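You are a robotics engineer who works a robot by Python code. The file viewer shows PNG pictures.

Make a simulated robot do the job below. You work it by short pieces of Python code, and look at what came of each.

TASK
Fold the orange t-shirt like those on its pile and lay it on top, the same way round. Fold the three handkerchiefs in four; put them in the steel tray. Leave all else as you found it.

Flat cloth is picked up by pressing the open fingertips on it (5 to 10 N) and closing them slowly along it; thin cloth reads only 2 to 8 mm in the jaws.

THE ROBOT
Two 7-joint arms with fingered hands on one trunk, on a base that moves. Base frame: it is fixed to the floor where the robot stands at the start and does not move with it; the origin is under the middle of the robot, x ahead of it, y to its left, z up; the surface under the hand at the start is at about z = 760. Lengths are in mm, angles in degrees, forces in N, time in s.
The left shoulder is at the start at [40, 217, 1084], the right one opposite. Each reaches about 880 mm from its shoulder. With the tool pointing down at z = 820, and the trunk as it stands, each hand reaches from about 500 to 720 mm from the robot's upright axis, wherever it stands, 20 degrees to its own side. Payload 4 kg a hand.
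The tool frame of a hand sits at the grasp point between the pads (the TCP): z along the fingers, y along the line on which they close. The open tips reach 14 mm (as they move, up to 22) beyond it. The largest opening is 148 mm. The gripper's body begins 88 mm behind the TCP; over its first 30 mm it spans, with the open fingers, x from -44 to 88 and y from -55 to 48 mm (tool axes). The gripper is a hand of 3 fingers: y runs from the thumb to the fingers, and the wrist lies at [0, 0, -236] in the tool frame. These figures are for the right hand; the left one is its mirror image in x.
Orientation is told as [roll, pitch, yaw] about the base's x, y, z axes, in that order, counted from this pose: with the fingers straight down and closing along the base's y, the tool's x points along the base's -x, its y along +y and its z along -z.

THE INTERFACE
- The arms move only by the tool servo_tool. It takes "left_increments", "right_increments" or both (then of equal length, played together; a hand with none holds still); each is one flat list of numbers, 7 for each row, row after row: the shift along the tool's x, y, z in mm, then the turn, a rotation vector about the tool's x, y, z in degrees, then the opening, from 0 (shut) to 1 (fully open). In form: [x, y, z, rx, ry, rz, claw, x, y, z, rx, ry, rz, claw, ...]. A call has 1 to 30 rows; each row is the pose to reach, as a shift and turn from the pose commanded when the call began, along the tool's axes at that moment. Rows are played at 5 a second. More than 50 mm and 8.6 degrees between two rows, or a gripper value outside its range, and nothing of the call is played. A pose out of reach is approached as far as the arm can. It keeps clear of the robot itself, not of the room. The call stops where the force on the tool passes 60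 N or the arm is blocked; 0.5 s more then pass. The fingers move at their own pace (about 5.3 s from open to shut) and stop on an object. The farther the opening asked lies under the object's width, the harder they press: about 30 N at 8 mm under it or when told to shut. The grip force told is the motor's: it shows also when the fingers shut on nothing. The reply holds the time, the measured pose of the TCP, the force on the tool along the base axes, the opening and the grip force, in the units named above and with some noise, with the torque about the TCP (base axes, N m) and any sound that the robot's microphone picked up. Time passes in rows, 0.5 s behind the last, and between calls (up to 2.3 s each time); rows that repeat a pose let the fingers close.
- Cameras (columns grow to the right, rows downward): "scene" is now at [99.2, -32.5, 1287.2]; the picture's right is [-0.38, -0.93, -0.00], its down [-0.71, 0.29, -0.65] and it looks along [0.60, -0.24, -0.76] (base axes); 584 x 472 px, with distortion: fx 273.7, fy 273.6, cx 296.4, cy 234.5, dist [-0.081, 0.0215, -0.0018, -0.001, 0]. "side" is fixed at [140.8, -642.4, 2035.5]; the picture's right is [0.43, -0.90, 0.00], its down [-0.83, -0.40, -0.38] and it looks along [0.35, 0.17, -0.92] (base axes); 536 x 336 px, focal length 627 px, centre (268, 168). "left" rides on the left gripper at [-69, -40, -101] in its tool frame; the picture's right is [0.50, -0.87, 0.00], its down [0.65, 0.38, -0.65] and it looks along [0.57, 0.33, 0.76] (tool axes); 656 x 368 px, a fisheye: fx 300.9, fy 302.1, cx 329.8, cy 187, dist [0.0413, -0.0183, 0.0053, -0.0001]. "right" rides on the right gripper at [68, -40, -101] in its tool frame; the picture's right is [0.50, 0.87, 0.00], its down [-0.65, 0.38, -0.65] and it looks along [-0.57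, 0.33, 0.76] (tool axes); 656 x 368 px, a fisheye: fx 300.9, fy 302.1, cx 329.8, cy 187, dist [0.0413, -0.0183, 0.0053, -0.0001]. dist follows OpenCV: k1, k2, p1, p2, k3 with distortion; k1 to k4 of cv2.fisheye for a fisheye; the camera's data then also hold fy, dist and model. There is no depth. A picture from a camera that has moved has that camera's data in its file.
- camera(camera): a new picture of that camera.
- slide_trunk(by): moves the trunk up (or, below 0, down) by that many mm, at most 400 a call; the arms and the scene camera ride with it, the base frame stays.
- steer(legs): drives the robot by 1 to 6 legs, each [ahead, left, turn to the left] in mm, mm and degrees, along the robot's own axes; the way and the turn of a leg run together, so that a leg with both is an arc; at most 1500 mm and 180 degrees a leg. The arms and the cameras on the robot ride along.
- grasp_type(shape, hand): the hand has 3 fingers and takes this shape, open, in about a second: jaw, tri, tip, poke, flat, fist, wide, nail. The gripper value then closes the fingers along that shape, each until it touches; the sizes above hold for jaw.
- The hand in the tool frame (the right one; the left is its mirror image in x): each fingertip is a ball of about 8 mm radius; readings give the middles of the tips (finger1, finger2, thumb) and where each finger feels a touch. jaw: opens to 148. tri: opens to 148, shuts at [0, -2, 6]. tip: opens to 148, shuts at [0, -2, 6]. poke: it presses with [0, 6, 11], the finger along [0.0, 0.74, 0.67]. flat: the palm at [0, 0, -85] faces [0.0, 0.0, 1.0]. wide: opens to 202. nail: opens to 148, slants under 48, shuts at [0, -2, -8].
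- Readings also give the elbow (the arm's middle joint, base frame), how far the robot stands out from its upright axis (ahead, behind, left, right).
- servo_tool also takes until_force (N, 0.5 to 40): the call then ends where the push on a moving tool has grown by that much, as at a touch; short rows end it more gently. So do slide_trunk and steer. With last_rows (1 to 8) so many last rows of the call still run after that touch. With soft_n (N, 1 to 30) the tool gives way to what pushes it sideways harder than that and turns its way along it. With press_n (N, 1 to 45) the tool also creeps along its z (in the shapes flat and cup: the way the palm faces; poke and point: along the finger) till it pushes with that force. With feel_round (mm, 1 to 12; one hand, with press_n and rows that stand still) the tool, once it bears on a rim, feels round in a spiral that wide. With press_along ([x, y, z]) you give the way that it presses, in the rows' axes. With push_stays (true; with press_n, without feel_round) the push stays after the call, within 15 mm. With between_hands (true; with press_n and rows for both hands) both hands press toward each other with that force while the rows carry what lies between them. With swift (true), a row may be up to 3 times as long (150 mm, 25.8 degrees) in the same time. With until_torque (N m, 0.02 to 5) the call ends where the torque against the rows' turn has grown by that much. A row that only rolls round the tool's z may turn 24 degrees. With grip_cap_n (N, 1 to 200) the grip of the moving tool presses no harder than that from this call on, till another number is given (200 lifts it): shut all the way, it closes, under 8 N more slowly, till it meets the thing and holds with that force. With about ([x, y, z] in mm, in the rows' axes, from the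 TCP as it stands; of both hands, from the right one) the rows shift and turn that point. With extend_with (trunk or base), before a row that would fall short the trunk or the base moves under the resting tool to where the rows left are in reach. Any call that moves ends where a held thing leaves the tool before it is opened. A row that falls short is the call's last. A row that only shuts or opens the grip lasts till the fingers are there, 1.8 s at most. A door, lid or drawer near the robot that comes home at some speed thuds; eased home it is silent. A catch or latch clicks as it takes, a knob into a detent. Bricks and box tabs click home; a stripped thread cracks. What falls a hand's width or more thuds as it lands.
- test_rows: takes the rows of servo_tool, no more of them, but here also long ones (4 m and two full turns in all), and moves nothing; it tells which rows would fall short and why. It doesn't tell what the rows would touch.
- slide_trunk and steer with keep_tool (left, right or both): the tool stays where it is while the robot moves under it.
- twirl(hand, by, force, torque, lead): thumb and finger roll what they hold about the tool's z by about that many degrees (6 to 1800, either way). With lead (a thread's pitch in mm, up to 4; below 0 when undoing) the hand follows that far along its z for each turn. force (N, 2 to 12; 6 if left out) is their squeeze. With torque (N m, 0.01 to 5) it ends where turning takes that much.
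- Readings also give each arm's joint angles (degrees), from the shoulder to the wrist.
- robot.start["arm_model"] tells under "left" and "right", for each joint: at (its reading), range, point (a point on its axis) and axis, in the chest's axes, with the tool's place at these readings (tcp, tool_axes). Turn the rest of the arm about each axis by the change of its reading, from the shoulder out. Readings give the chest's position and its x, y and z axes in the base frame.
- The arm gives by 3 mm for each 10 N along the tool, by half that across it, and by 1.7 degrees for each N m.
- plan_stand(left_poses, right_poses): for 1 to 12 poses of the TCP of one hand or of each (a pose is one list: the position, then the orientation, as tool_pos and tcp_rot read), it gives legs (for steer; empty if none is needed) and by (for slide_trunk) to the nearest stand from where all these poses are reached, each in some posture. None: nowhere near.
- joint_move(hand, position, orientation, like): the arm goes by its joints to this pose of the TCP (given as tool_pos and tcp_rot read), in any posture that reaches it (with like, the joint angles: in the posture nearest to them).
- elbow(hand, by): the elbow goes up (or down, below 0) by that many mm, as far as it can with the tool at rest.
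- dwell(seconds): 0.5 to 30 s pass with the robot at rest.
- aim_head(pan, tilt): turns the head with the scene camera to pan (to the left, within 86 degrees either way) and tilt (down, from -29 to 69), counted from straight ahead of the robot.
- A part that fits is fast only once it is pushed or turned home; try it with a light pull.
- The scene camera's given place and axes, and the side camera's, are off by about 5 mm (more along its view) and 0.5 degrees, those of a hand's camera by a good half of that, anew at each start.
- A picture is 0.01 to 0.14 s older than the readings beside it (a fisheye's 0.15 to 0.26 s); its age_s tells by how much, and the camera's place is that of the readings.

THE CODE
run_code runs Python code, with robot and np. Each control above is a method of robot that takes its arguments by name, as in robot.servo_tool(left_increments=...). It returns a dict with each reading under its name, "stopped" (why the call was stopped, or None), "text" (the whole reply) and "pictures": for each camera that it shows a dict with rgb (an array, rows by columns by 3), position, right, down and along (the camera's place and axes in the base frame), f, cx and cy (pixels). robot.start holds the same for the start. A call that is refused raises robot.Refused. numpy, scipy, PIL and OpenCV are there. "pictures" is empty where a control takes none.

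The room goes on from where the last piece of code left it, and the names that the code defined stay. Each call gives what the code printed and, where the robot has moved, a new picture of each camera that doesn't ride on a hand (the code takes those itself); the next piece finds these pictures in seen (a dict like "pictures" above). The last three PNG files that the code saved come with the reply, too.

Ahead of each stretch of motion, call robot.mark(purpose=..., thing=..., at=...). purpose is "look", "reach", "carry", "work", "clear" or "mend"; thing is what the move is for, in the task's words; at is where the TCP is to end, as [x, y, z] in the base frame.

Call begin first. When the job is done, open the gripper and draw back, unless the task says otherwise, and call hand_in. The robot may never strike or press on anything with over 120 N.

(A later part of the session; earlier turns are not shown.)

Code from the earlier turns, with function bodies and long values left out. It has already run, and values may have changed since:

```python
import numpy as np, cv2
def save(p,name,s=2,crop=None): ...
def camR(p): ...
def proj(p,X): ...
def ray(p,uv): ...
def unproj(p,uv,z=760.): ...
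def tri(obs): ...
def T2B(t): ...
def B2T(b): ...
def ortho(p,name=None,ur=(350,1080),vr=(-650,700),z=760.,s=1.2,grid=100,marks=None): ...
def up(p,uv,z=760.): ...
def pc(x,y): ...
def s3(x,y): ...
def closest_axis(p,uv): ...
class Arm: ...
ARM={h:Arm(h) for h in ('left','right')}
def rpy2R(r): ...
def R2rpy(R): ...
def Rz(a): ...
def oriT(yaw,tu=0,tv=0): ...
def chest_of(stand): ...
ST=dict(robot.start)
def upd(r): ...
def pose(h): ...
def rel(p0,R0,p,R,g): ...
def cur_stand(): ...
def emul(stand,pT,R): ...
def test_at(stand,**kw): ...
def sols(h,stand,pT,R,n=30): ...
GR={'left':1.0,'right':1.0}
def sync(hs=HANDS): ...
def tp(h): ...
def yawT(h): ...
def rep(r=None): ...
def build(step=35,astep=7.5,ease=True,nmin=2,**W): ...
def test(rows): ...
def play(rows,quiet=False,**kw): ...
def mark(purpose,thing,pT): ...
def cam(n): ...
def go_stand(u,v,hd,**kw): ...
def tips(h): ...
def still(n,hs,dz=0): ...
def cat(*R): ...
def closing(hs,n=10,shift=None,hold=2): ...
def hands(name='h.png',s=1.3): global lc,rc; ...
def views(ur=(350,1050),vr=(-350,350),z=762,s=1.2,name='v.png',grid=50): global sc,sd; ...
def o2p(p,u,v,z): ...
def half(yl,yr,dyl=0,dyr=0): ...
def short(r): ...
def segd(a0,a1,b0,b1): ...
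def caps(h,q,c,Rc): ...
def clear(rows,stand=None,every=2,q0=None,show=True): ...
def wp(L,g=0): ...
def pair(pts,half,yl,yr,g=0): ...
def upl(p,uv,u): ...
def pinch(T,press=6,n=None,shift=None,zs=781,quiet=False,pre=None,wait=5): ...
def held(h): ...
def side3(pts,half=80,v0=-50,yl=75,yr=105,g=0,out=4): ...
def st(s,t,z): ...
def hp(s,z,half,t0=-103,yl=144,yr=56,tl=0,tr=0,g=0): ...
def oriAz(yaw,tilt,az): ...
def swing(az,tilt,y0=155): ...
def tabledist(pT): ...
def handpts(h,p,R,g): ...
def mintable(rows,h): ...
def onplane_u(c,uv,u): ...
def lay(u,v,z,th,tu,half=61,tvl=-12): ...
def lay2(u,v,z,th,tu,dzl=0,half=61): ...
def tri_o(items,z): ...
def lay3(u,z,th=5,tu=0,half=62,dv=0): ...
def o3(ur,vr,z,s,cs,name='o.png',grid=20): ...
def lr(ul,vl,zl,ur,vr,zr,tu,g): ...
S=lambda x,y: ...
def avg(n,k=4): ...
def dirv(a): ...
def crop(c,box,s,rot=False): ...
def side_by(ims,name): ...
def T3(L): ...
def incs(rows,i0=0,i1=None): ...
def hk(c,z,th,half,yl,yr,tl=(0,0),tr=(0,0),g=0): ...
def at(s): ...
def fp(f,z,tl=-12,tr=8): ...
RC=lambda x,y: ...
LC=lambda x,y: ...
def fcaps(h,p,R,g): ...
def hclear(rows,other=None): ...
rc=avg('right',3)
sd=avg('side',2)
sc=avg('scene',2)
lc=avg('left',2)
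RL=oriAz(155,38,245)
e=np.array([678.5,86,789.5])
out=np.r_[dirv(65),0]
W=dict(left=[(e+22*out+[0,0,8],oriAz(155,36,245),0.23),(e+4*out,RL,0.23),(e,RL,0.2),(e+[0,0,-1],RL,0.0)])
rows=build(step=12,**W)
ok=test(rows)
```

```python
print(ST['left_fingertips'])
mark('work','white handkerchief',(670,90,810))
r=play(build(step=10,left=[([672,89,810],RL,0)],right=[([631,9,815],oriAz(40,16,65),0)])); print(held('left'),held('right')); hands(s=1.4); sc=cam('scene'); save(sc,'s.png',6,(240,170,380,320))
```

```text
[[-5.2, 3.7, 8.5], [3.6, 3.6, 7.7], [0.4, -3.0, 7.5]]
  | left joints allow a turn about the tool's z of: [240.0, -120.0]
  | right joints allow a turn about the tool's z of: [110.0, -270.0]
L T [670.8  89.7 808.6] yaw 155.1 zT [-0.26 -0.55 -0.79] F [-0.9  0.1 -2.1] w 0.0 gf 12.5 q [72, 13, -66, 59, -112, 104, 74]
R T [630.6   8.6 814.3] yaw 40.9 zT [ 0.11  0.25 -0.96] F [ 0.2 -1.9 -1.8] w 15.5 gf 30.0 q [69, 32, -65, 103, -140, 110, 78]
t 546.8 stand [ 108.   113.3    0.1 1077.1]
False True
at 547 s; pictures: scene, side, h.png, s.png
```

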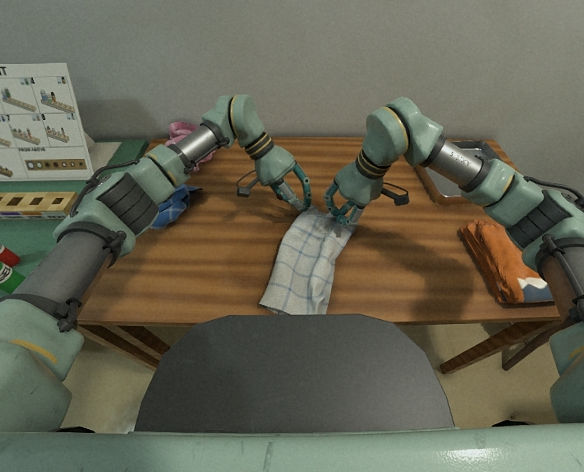

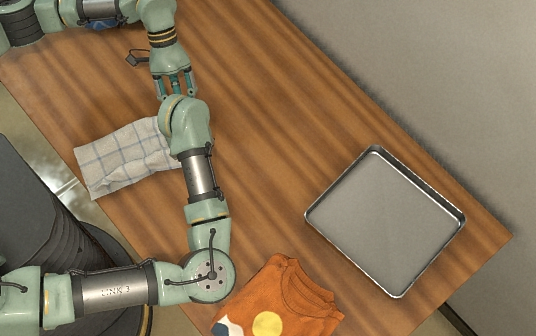

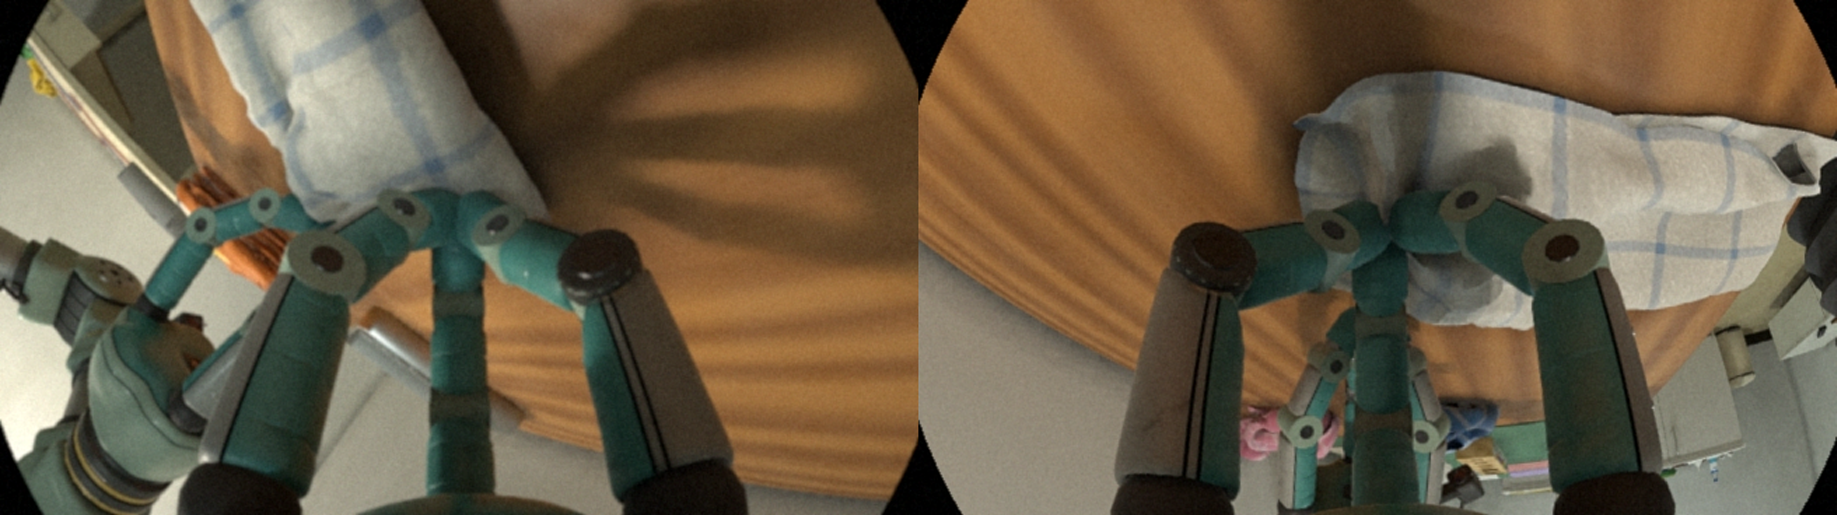

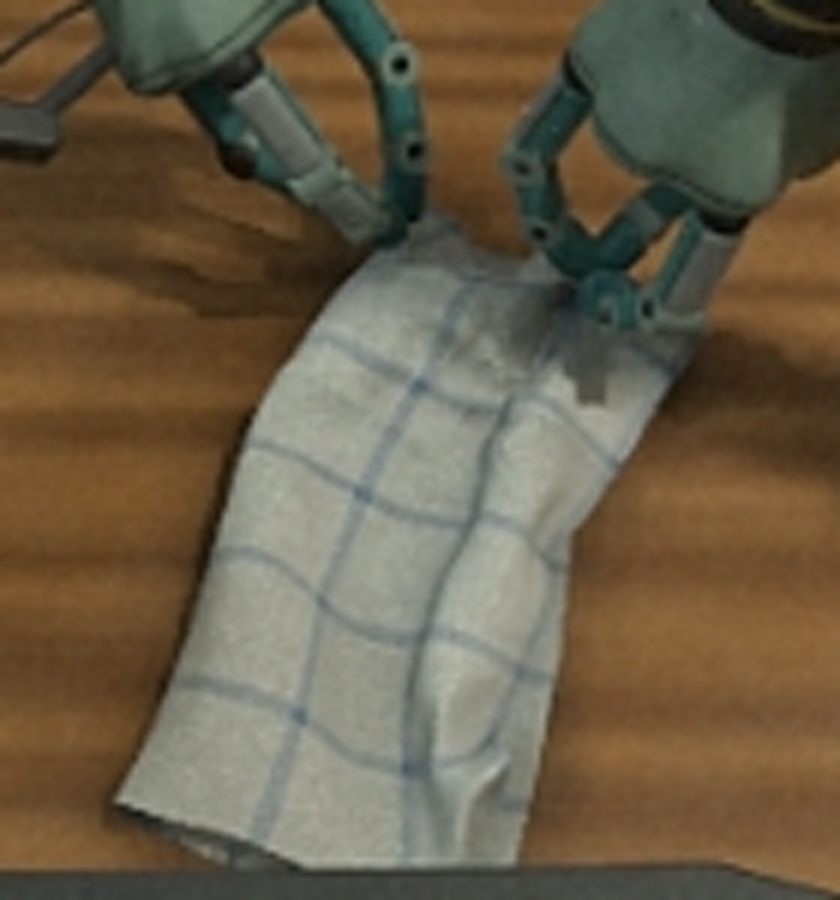

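```python
mark('mend','white handkerchief',(620,48,776))
W=dict(left=[([650,125,830],oriAz(145,28,255),0.1),([570,140,835],oriAz(130,14,265),0.2),([505,128,815],oriT(115),0.28),([502,126,800],oriT(115),0.28),([500,125,779],oriT(115),0.28)],
       right=[([636,4,786],oriAz(38,6,65),0.0),([636,3,785],oriAz(38,4,65),0.15),([632,12,812],oriT(45),0.22),([616,50,802],oriT(55),0.28),([615,52,779],oriT(55),0.28)])
rows=build(step=22,**W); hclear(rows); clear(rows); ok=test(rows)
def rig(p,c,rot,tr,f):
    a=np.radians(rot*f); d=np.array(p[:2],float)-c; return np.r_[c+f*np.array(tr)+[d[0]*np.cos(a)-d[1]*np.sin(a),d[0]*np.sin(a)+d[1]*np.cos(a)],p[2]]
if ok:
    r=play(rows); hands('h0.png',s=1.4)
    c=np.array([414.,111]); fs=[0,0,0,0.05,0.2,0.4,0.6,0.8,0.95,1.0]
    rows={'left':[(T2B(rig([500,125,775.5],c,8,(-44,0),f)),oriT(115+8*f),0.28) for f in fs],'right':[(T2B(rig([615,52,775.5],c,8,(-44,0),f)),oriT(55+8*f),0.28) for f in fs]}
    clear(rows)
    if test(rows):
        mark('work','white handkerchief',B2T(rows['right'][-1][0]))
        r=play(rows,press_n=2.5); hands(s=1.4); sc=cam('scene'); sd=cam('side'); o3((330,740),(-60,240),768,1.9,[sd,lc,rc])
```

```text
hand clearance (12, 13, 8, 8)
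clearance (0, 14, 'wrist', 'wrist') ik err 0.4 {'left': [80, 17, -90, 114, -136, 111, 86], 'right': [76, 20, -80, 92, -142, 117, 66]}
test 15 rows: every row is in reach
  | left joints allow a turn about the tool's z of: [280.0, -110.0]
  | right joints allow a turn about the tool's z of: [120.0, -250.0]
L T [498.7 126.4 778.1] yaw 115.2 zT [ 0.  0. -1.] F [-0.2  0.5  0.8] w 42.1 gf 0.1 q [79, 17, -90, 115, -137, 112, 87]
R T [614.4  51.8 778.4] yaw 54.8 zT [-0. -0. -1.] F [ 0.9 -1.  -0.4] w 40.7 gf 0.0 q [76, 20, -81, 93, -142, 117, 68]
t 551.2 stand [ 108.   113.3    0.1 1077.4]
clearance (0, 0, 'wrist', 'wrist') ik err 0.5 {'left': [77, 18, -89, 124, -141, 116, 100], 'right': [76, 18, -82, 99, -142, 117, 67]}
test 10 rows: every row is in reach
  | left joints allow a turn about the tool's z of: [300.0, -90.0]
  | right joints allow a turn about the tool's z of: [120.0, -260.0]
L T [452.5 137.8 776.3] yaw 122.8 zT [ 0.  0. -1.] F [1.  0.9 3.1] w 40.8 gf 0.0 q [77, 18, -89, 125, -141, 116, 100]
R T [577.4  80.2 776. ] yaw 62.8 zT [-0.  0. -1.] F [ 1.6 -1.5  2.7] w 41.0 gf 0.0 q [76, 18, -83, 100, -142, 117, 68]
t 553.8 stand [ 108.   113.3    0.1 1077.5]
at 554 s; pictures: scene, side, h0.png, h.png, o.png
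```

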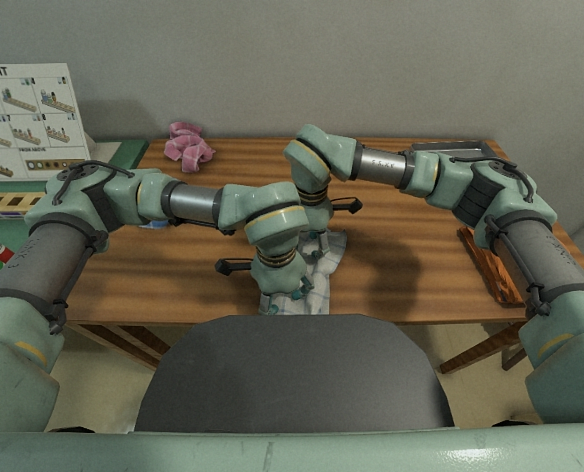

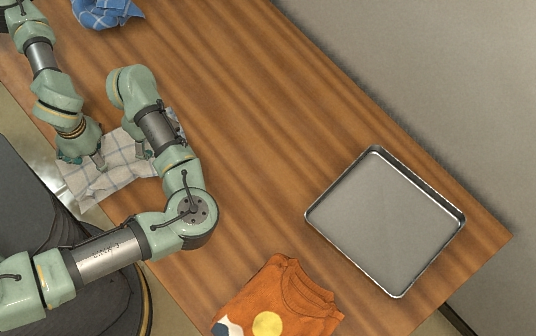

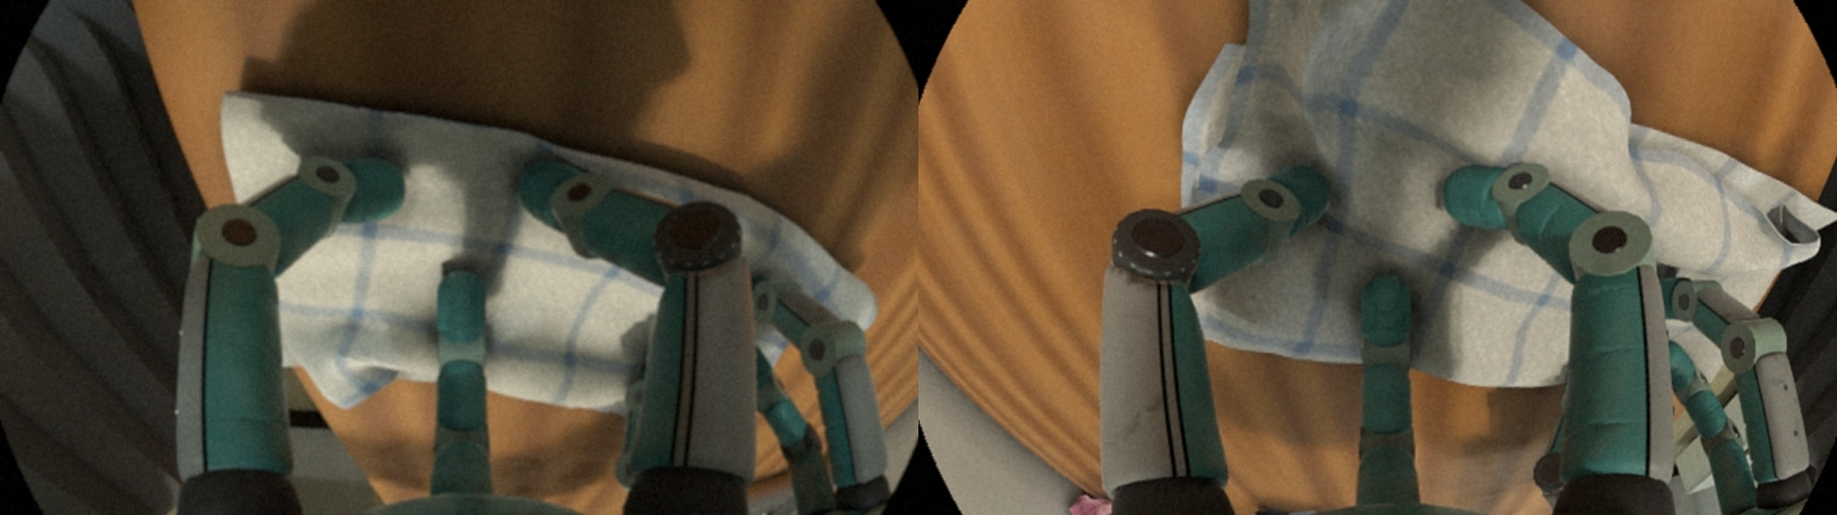

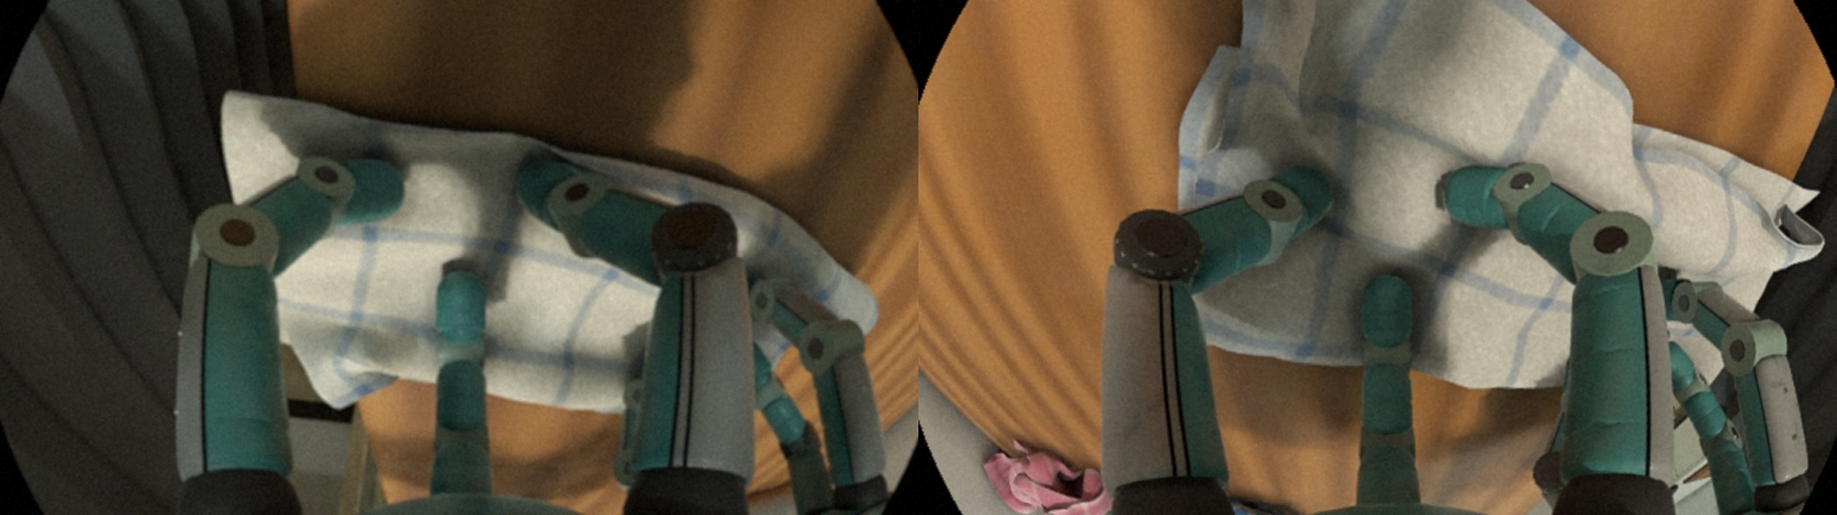

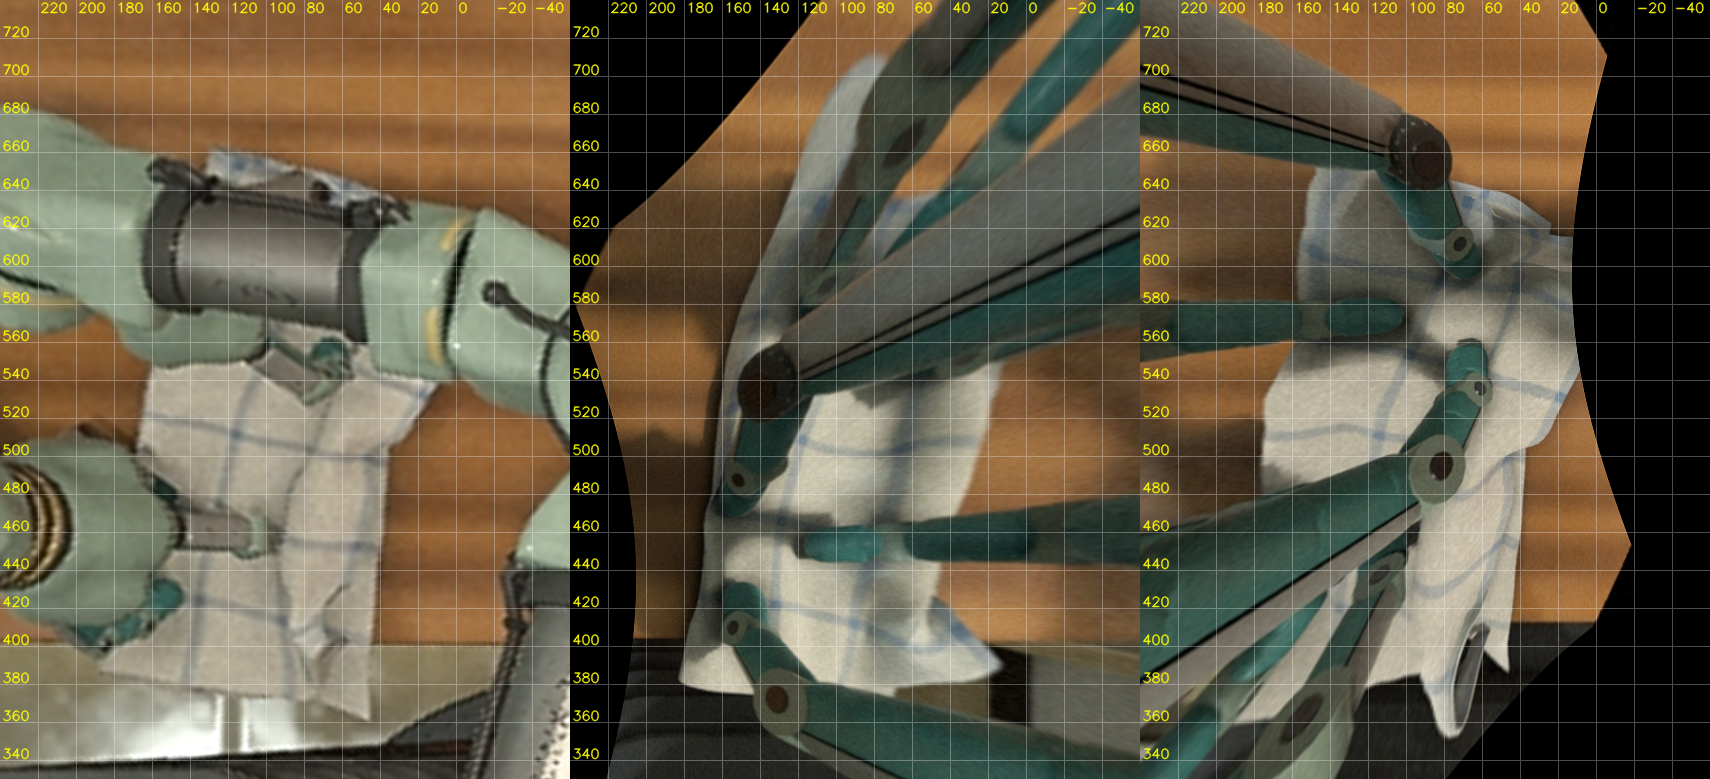

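```python
import inspect
views((300,1050),(-620,620),762,0.8)
hands('h.png',1.2)
save(np.hstack([sc['rgb'],np.pad(sd['rgb'],((0,472-336),(0,0),(0,0)))]),'raw.png',1.5)
rep(); print(cur_stand())
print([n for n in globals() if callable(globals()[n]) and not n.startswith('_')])
```

```text
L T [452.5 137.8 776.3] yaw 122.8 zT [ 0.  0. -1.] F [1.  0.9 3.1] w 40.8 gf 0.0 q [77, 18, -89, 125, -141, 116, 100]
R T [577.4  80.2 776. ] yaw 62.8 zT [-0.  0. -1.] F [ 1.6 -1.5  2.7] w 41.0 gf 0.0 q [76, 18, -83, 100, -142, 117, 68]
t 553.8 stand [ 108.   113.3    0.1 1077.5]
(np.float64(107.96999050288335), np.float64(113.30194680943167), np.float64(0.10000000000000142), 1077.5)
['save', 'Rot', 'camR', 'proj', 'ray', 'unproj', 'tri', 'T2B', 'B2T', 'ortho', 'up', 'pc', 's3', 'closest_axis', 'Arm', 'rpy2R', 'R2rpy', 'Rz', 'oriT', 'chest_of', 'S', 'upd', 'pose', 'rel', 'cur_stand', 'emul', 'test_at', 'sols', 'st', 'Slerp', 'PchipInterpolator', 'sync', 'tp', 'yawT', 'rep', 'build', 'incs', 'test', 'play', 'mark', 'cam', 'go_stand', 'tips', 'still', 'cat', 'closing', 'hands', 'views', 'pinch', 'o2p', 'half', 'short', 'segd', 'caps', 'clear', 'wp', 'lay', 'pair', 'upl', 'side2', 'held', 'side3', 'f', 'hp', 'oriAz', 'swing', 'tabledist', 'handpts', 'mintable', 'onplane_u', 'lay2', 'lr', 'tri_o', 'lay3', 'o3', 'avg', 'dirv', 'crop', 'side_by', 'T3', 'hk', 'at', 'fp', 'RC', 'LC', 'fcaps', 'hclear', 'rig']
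at 554 s; pictures: v.png, h.png, raw.png
```

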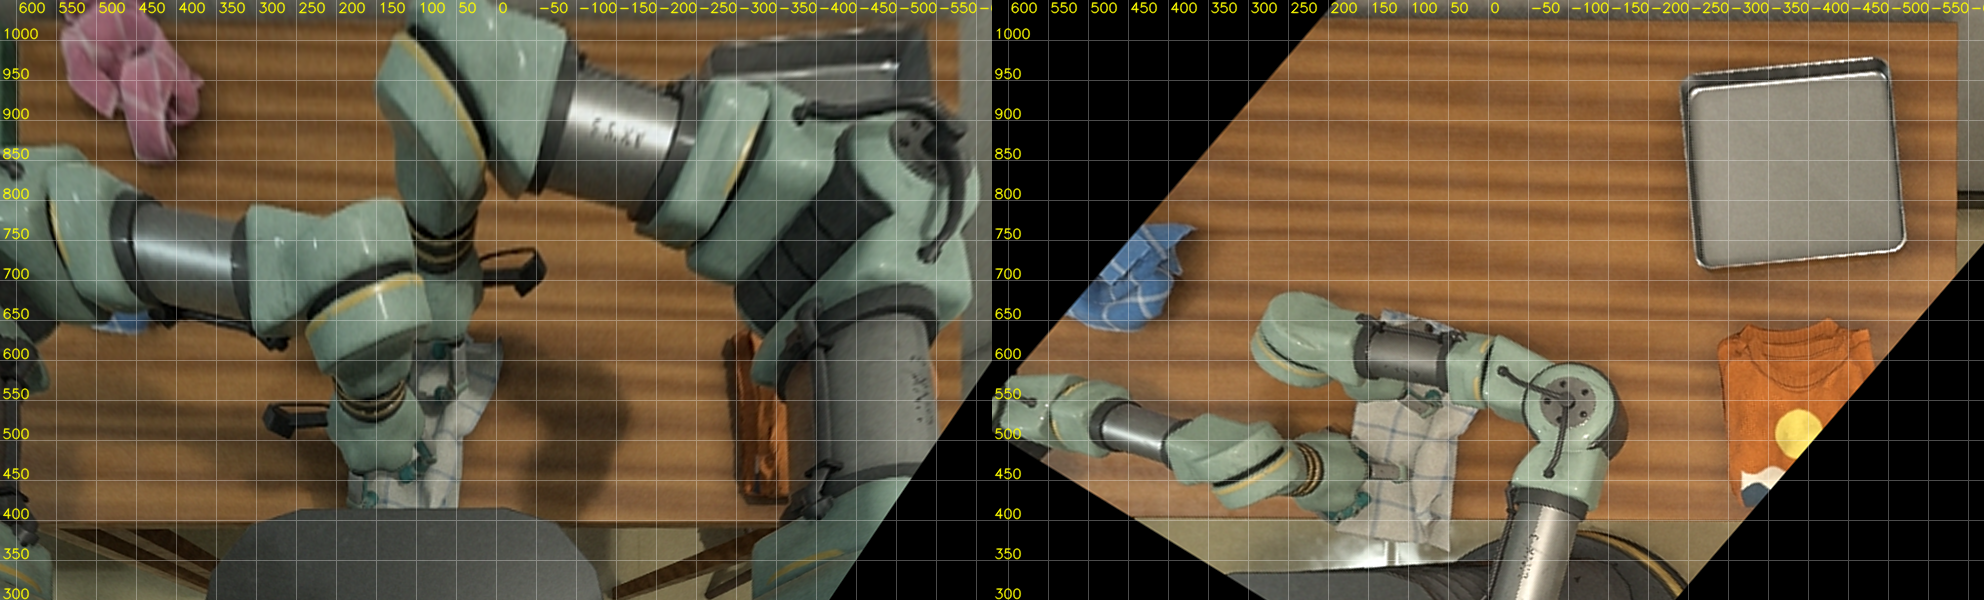

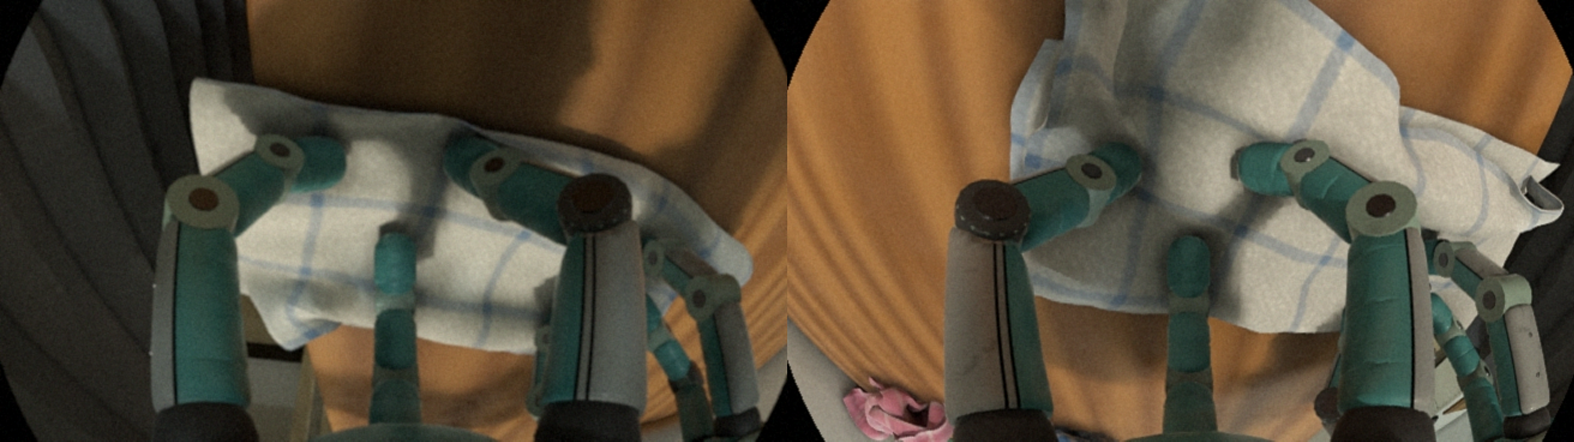

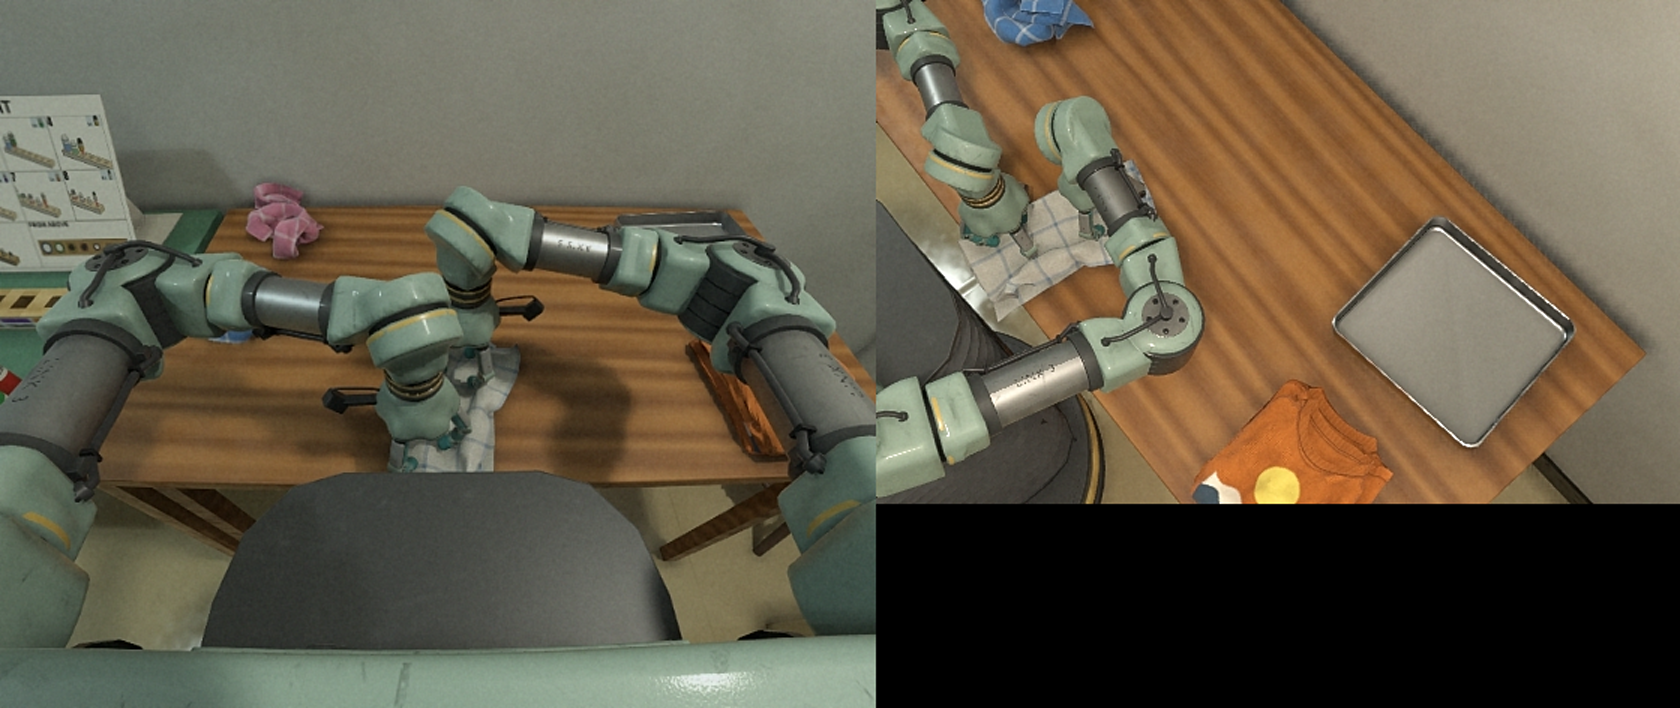

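```python
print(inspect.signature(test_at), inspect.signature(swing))
for w in swing(-41,68): print(np.round(w[0]), np.round(B2T(w[1][:,2])-B2T(np.zeros(3)),2), w[2])
def SW(h,az,tilt=68,y0=155):
    # edge-sandwich orientation, az = inward azimuth (positive number)
    return oriAz(y0-az,tilt,-az) if h=='left' else oriAz(180-(y0-az),tilt,az)
for su in (-40,-80,-120):
  for az in (45,55):
    r=test_at((su,118,0,1077),left=[([388,163,772],SW('left',az))],right=[([388,73,772],SW('right',az))])
    print(su,az,r if isinstance(r,str) else short(r)[:400])
for az in (45,50,55):
  for g in (0.53,0.4,0.3,0):
    rows={'left':[(T2B(np.array([388,163,772.])),SW('left',az),g)],'right':[(T2B(np.array([388,73,772.])),SW('right',az),g)]}
    print(az,g,end=' '); hclear(rows); print('   ',mintable(rows,'left'))
```

```text
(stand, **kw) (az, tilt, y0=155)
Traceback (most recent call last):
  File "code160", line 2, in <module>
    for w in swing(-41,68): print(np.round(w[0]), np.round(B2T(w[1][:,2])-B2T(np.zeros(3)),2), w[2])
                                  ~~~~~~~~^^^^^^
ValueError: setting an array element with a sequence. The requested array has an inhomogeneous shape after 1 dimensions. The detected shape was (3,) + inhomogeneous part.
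at 554 s; pictures: none, as the robot has not moved
```

```python
def SW(h,az,tilt=68,y0=155):
    return oriAz(y0-az,tilt,-az) if h=='left' else oriAz(180-(y0-az),tilt,az)
for su in (-40,-80,-120):
  for az in (45,55):
    r=test_at((su,118,0,1077),left=[([388,163,772],SW('left',az))],right=[([388,73,772],SW('right',az))])
    print(su,az,r if isinstance(r,str) else (short(r)[:400] if isinstance(r,dict) and 'text' in r else r))
for az in (45,50,55):
  for g in (0.53,0.4,0.3,0):
    rows={'left':[(T2B(np.array([388,163,772.])),SW('left',az),g)],'right':[(T2B(np.array([388,73,772.])),SW('right',az),g)]}
    print(az,g,end=' '); hclear(rows); print('   ',mintable(rows,'left'))
for h,v in (('left',163),('right',73)):
    print(h,{k:(np.round(c),rad) for k,(c,rad) in handpts(h,T2B(np.array([388,v,772.])),SW(h,50),0.45).items()})
```

```text
-40 45 left hand would fall short: row 1 (row 1: joint 5 at its end (1 is at the shoulder); short by 47.0 mm and 39.0 degrees; another posture of the arm reaches the last pose; with extend_with the robot looks for a place from which the rows are in reach) / right hand would fall short: row 1 (row 1: joint 5 at its end (1 is at the shoulder); short by 19.0 mm and 31.0 degrees; another posture of the arm r
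-40 55 left hand would fall short: row 1 (row 1: joint 5 at its end (1 is at the shoulder); short by 43.0 mm and 37.0 degrees; another posture of the arm reaches the last pose; with extend_with the robot looks for a place from which the rows are in reach)
-80 45 left hand would fall short: row 1 (row 1: joint 5 at its end (1 is at the shoulder); short by 67.0 mm and 37.0 degrees; another posture of the arm reaches the last pose; with extend_with the robot looks for a place from which the rows are in reach) / right hand would fall short: row 1 (row 1: joint 5 at its end (1 is at the shoulder); short by 5.0 mm and 28.0 degrees; another posture of the arm re
-80 55 left hand would fall short: row 1 (row 1: joint 5 at its end (1 is at the shoulder); short by 54.0 mm and 32.0 degrees; another posture of the arm reaches the last pose; with extend_with the robot looks for a place from which the rows are in reach)
-120 45 left hand would fall short: row 1 (row 1: joint 5 at its end (1 is at the shoulder); short by 81.0 mm and 34.0 degrees; another posture of the arm reaches the last pose; with extend_with the robot looks for a place from which the rows are in reach) / right hand would fall short: row 1 (row 1: joint 5 at its end (1 is at the shoulder); short by 13.0 mm and 23.0 degrees; another posture of the arm r
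-120 55 every row is in reach
45 0.53 hand clearance (-7, 0, 2, 4)
    {'cam': (25, 0), 'body': (41, 0), 'tip0': (20, 0), 'kn0': (38, 0), 'tip1': (37, 0), 'kn1': (75, 0), 'tip2': (15, 0), 'kn2': (44, 0)}
45 0.4 hand clearance (7, 0, 2, 4)
    {'cam': (25, 0), 'body': (41, 0), 'tip0': (16, 0), 'kn0': (37, 0), 'tip1': (30, 0), 'kn1': (72, 0), 'tip2': (12, 0), 'kn2': (43, 0)}
45 0.3 hand clearance (18, 0, 2, 4)
    {'cam': (25, 0), 'body': (41, 0), 'tip0': (14, 0), 'kn0': (35, 0), 'tip1': (25, 0), 'kn1': (70, 0), 'tip2': (10, 0), 'kn2': (41, 0)}
45 0 hand clearance (39, 0, 3, 5)
    {'cam': (25, 0), 'body': (41, 0), 'tip0': (5, 0), 'kn0': (31, 0), 'tip1': (10, 0), 'kn1': (63, 0), 'tip2': (3, 0), 'kn2': (38, 0)}
50 0.53 hand clearance (-4, 0, 2, 4)
    {'cam': (14, 0), 'body': (36, 0), 'tip0': (20, 0), 'kn0': (38, 0), 'tip1': (39, 0), 'kn1': (76, 0), 'tip2': (15, 0), 'kn2': (41, 0)}
50 0.4 hand clearance (10, 0, 2, 4)
    {'cam': (14, 0), 'body': (36, 0), 'tip0': (16, 0), 'kn0': (37, 0), 'tip1': (32, 0), 'kn1': (73, 0), 'tip2': (12, 0), 'kn2': (39, 0)}
50 0.3 hand clearance (20, 0, 2, 4)
    {'cam': (14, 0), 'body': (36, 0), 'tip0': (14, 0), 'kn0': (35, 0), 'tip1': (27, 0), 'kn1': (71, 0), 'tip2': (10, 0), 'kn2': (38, 0)}
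50 0 hand clearance (46, 0, 3, 5)
    {'cam': (14, 0), 'body': (36, 0), 'tip0': (5, 0), 'kn0': (31, 0), 'tip1': (11, 0), 'kn1': (63, 0), 'tip2': (3, 0), 'kn2': (35, 0)}
55 0.53 hand clearance (0, 0, 2, 4)
    {'cam': (3, 0), 'body': (30, 0), 'tip0': (20, 0), 'kn0': (38, 0), 'tip1': (41, 0), 'kn1': (77, 0), 'tip2': (14, 0), 'kn2': (37, 0)}
55 0.4 hand clearance (12, 0, 2, 4)
    {'cam': (3, 0), 'body': (30, 0), 'tip0': (16, 0), 'kn0': (37, 0), 'tip1': (34, 0), 'kn1': (74, 0), 'tip2': (12, 0), 'kn2': (36, 0)}
55 0.3 hand clearance (22, 0, 2, 4)
    {'cam': (3, 0), 'body': (30, 0), 'tip0': (14, 0), 'kn0': (35, 0), 'tip1': (28, 0), 'kn1': (71, 0), 'tip2': (9, 0), 'kn2': (35, 0)}
55 0 hand clearance (51, 0, 2, 4)
    {'cam': (3, 0), 'body': (30, 0), 'tip0': (5, 0), 'kn0': (31, 0), 'tip1': (11, 0), 'kn1': (64, 0), 'tip2': (3, 0), 'kn2': (32, 0)}
left {'cam': (array([365., 294., 769.]), 22), 'body': (array([325., 238., 811.]), 55), 'tip0': (array([424., 178., 786.]), 8), 'kn0': (array([417., 218., 810.]), 13), 'tip1': (array([371., 130., 792.]), 8), 'kn1': (array([336., 145., 819.]), 13), 'tip2': (array([379., 168., 732.]), 8), 'kn2': (array([347., 203., 727.]), 13)}
right {'cam': (array([365., -58., 769.]), 22), 'body': (array([325.,  -2., 811.]), 55), 'tip0': (array([424.,  58., 786.]), 8), 'kn0': (array([417.,  18., 810.]), 13), 'tip1': (array([379.,  68., 732.]), 8), 'kn1': (array([347.,  33., 727.]), 13), 'tip2': (array([371., 106., 792.]), 8), 'kn2': (array([336.,  91., 819.]), 13)}
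at 554 s; pictures: scene, side
```

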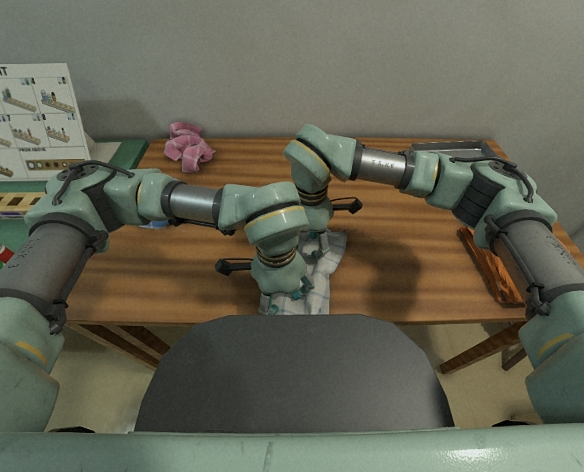

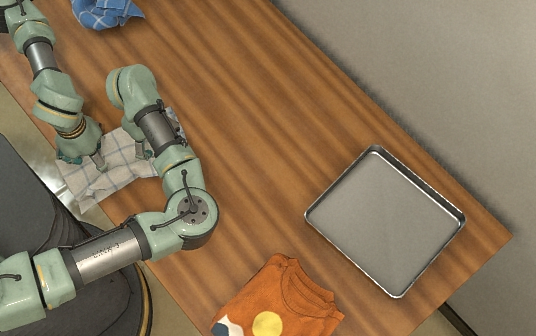

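```python
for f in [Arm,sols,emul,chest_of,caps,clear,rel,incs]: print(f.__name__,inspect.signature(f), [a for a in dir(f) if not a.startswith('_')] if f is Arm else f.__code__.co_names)
print([j['range'] for j in robot.start['arm_model']['left']['joints']] if 'joints' in robot.start['arm_model']['left'] else robot.start['arm_model']['left'])
def sh(r): return (r if isinstance(r,str) else short(r))
for y0 in (30,270,150):
 for su in (-40,-100):
  for az in (35,50):
    r=test_at((su,118,0,1077),left=[([388,163,772],SW('left',az,68,y0))],right=[([388,73,772],SW('right',az,68,y0))])
    print(y0,su,az,sh(r)[:200])
```

```text
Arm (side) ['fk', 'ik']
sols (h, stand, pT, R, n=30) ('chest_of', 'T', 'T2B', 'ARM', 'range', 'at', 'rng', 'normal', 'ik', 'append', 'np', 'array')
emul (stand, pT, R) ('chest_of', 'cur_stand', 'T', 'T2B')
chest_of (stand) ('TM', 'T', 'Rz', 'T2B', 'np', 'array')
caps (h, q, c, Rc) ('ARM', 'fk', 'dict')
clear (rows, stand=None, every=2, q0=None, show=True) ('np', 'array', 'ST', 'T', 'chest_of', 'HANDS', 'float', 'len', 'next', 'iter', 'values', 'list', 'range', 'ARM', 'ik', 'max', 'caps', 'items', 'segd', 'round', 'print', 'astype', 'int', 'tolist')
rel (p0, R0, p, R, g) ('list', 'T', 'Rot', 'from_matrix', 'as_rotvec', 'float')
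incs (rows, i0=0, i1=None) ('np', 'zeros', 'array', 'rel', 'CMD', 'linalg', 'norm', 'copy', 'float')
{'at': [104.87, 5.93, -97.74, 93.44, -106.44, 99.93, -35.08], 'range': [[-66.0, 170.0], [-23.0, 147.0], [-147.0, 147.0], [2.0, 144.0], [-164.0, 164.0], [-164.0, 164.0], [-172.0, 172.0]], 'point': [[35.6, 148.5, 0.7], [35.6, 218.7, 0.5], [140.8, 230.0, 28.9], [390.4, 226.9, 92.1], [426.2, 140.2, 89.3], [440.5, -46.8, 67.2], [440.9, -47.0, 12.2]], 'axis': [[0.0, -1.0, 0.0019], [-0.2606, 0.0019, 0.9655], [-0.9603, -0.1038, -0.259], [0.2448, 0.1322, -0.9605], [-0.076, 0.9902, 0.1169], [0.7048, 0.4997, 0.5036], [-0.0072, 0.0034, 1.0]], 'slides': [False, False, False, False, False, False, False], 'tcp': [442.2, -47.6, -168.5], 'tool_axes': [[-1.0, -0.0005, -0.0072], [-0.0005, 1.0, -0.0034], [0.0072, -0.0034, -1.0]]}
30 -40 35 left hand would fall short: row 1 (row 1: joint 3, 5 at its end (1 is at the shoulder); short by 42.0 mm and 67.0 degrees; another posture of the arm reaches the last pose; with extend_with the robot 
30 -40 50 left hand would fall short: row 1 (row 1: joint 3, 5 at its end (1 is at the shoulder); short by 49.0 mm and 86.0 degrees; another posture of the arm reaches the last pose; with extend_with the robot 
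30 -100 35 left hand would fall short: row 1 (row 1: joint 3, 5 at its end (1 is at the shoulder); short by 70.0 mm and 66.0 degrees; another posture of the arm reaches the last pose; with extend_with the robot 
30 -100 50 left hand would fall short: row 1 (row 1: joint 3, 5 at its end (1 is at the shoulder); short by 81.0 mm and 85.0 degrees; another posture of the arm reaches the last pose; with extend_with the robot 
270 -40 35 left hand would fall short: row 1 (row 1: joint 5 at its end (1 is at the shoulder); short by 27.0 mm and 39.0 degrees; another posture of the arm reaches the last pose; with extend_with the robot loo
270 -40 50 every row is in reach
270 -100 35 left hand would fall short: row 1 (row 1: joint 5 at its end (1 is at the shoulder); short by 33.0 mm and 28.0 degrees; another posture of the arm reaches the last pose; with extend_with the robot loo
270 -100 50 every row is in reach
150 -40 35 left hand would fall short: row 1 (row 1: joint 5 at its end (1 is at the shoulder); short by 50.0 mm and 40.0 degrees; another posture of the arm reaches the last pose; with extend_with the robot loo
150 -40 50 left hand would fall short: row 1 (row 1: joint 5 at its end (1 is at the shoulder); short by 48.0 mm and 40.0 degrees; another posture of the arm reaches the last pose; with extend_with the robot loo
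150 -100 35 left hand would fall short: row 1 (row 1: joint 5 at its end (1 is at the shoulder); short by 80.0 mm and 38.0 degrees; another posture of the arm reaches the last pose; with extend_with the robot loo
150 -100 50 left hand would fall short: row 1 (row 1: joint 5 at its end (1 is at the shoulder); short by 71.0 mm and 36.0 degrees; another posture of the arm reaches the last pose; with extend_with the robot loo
at 554 s; pictures: scene, side
```

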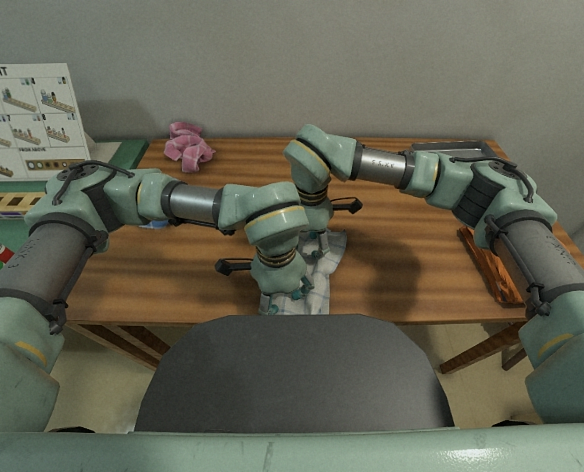

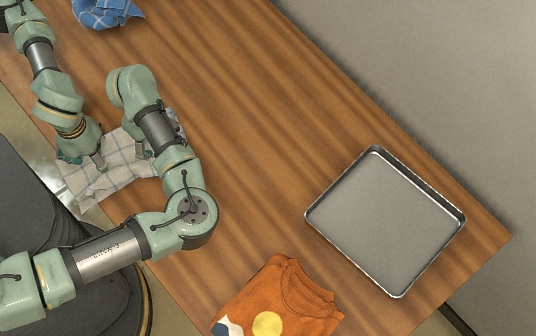

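```python
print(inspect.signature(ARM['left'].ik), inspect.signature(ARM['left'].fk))
def q_along(stand,h,wps,q0=None,step=30,astep=6):
    c,Rc=chest_of(stand); q=np.array(ST[h+'_joint_angles'] if q0 is None else q0,float)
    return c,Rc,q
print([k for k in ST if k.startswith('left')])
def okstr(r):
    s=sh(r); return 'OK' if s.startswith('every') else s[:110]
for y0 in (30,150):
 for su in (-100,-150,-200):
  for az in (40,50):
    L=[([430,230,880],SW('left',75,30,y0+25*(y0<100))),([360,195,790],SW('left',az+5,66,y0)),([388,163,772],SW('left',az,66,y0))]
    r=test_at((su,118,0,1077),left=L)
    print(y0,su,az,okstr(r))
```

```text
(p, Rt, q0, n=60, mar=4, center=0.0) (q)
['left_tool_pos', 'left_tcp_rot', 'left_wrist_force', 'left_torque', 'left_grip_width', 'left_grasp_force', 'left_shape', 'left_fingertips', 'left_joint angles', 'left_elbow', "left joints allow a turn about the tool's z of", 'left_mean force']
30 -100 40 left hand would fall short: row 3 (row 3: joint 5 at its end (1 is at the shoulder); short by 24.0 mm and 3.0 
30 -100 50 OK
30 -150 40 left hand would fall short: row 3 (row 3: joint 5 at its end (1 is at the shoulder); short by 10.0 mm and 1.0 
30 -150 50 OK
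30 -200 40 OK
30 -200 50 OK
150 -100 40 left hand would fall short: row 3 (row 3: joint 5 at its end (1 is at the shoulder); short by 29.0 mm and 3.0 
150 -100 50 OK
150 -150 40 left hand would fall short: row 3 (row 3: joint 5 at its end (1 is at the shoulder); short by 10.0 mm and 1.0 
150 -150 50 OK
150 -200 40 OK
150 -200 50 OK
at 554 s; pictures: scene, side
```

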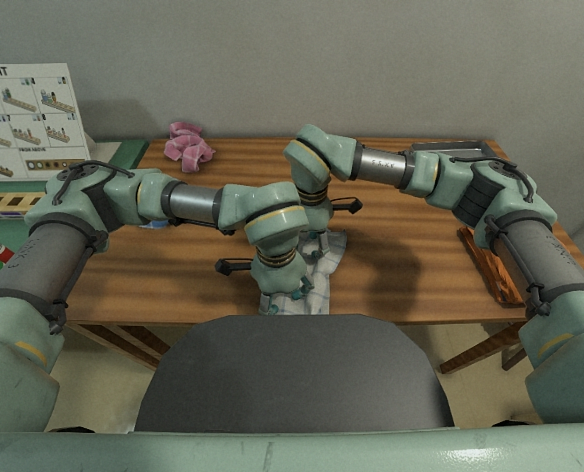

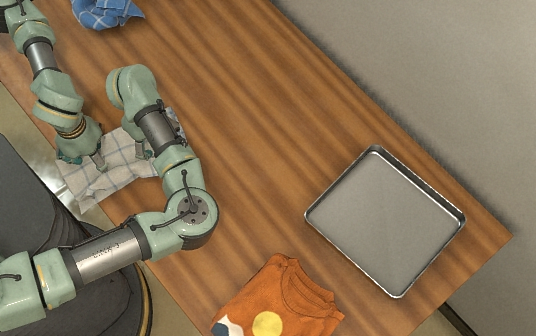

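```python
print('start at',B2T(np.zeros(3)))
sync()
c0=np.array([365,95.])
def rotp(p,a):
    d=np.array(p[:2])-c0; ca,sa=np.cos(np.radians(a)),np.sin(np.radians(a))
    return [c0[0]+ca*d[0]-sa*d[1],c0[1]+sa*d[0]+ca*d[1],p[2]]
pl,pr=tp('left'),tp('right'); print(pl,pr)
rows={h:[(T2B(np.array(rotp(p,7*f))),oriT(y+7*f),GR[h]) for f in (0.1,0.3,0.55,0.8,0.95,1)] for h,p,y in (('left',pl,123),('right',pr,63))}
test(rows); clear(rows); hclear(rows)
```

```text
start at [0. 0. 0.]
[452.48637224 137.77566164 776.3       ] [577.39780626  80.16547462 776.        ]
test 6 rows: every row is in reach
clearance (1, 2, 'wrist', 'wrist') ik err 0.2 {'left': [76, 19, -88, 126, -143, 118, 106], 'right': [77, 14, -84, 96, -141, 115, 62]}
hand clearance (14, 5, 8, 8)
at 554 s; pictures: scene, side
```

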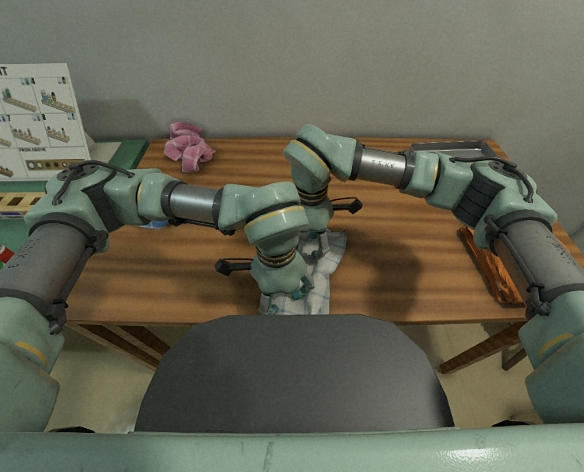

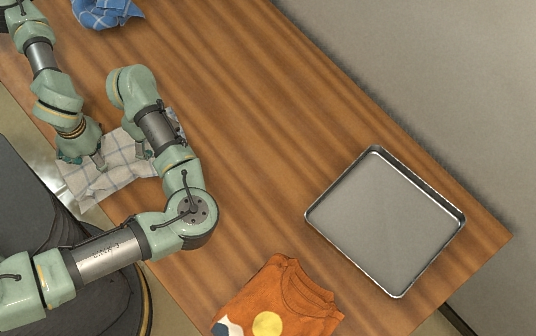

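```python
mark('work','white handkerchief',rotp(pl,7))
r=play(rows,press_n=2.5,quiet=True); rep(r)
sync()
pl,pr=tp('left'),tp('right')
W=dict(left=[([pl[0]-2,pl[1]+2,798],oriT(130),0.28),([475,190,850],oriAz(118,18,-70),0.36),([535,235,870],SW('left',62,48,150),0.45)],
       right=[([pr[0]+2,pr[1]-2,798],oriT(70),0.28),([572,55,850],oriAz(70,18,70),0.36),([535,-5,870],SW('right',62,48,150),0.45)])
rows=build(**W); test(rows); clear(rows); hclear(rows)
```

```text
| left joints allow a turn about the tool's z of: [310.0, -80.0]
  | right joints allow a turn about the tool's z of: [120.0, -250.0]
L T [446.6 147.5 774.7] yaw 130.3 zT [-0. -0. -1.] F [0.8 0.  6.2] w 31.4 gf 1.0 q [75, 20, -88, 127, -143, 118, 107]
R T [576.5 106.5 776.1] yaw 70.0 zT [-0. -0. -1.] F [ 0.2 -2.9  2.7] w 41.4 gf 0.0 q [77, 14, -84, 97, -141, 116, 63]
t 555.7 stand [ 108.   113.3    0.1 1077.5]
test 12 rows: every row is in reach
clearance (3, 0, 'wrist', 'wrist') ik err 0.5 {'left': [60, 61, -64, 135, -125, 61, 54], 'right': [49, 57, -50, 135, -127, 70, 48]}
hand clearance (15, 0, 8, 8)
at 556 s; pictures: scene, side
```

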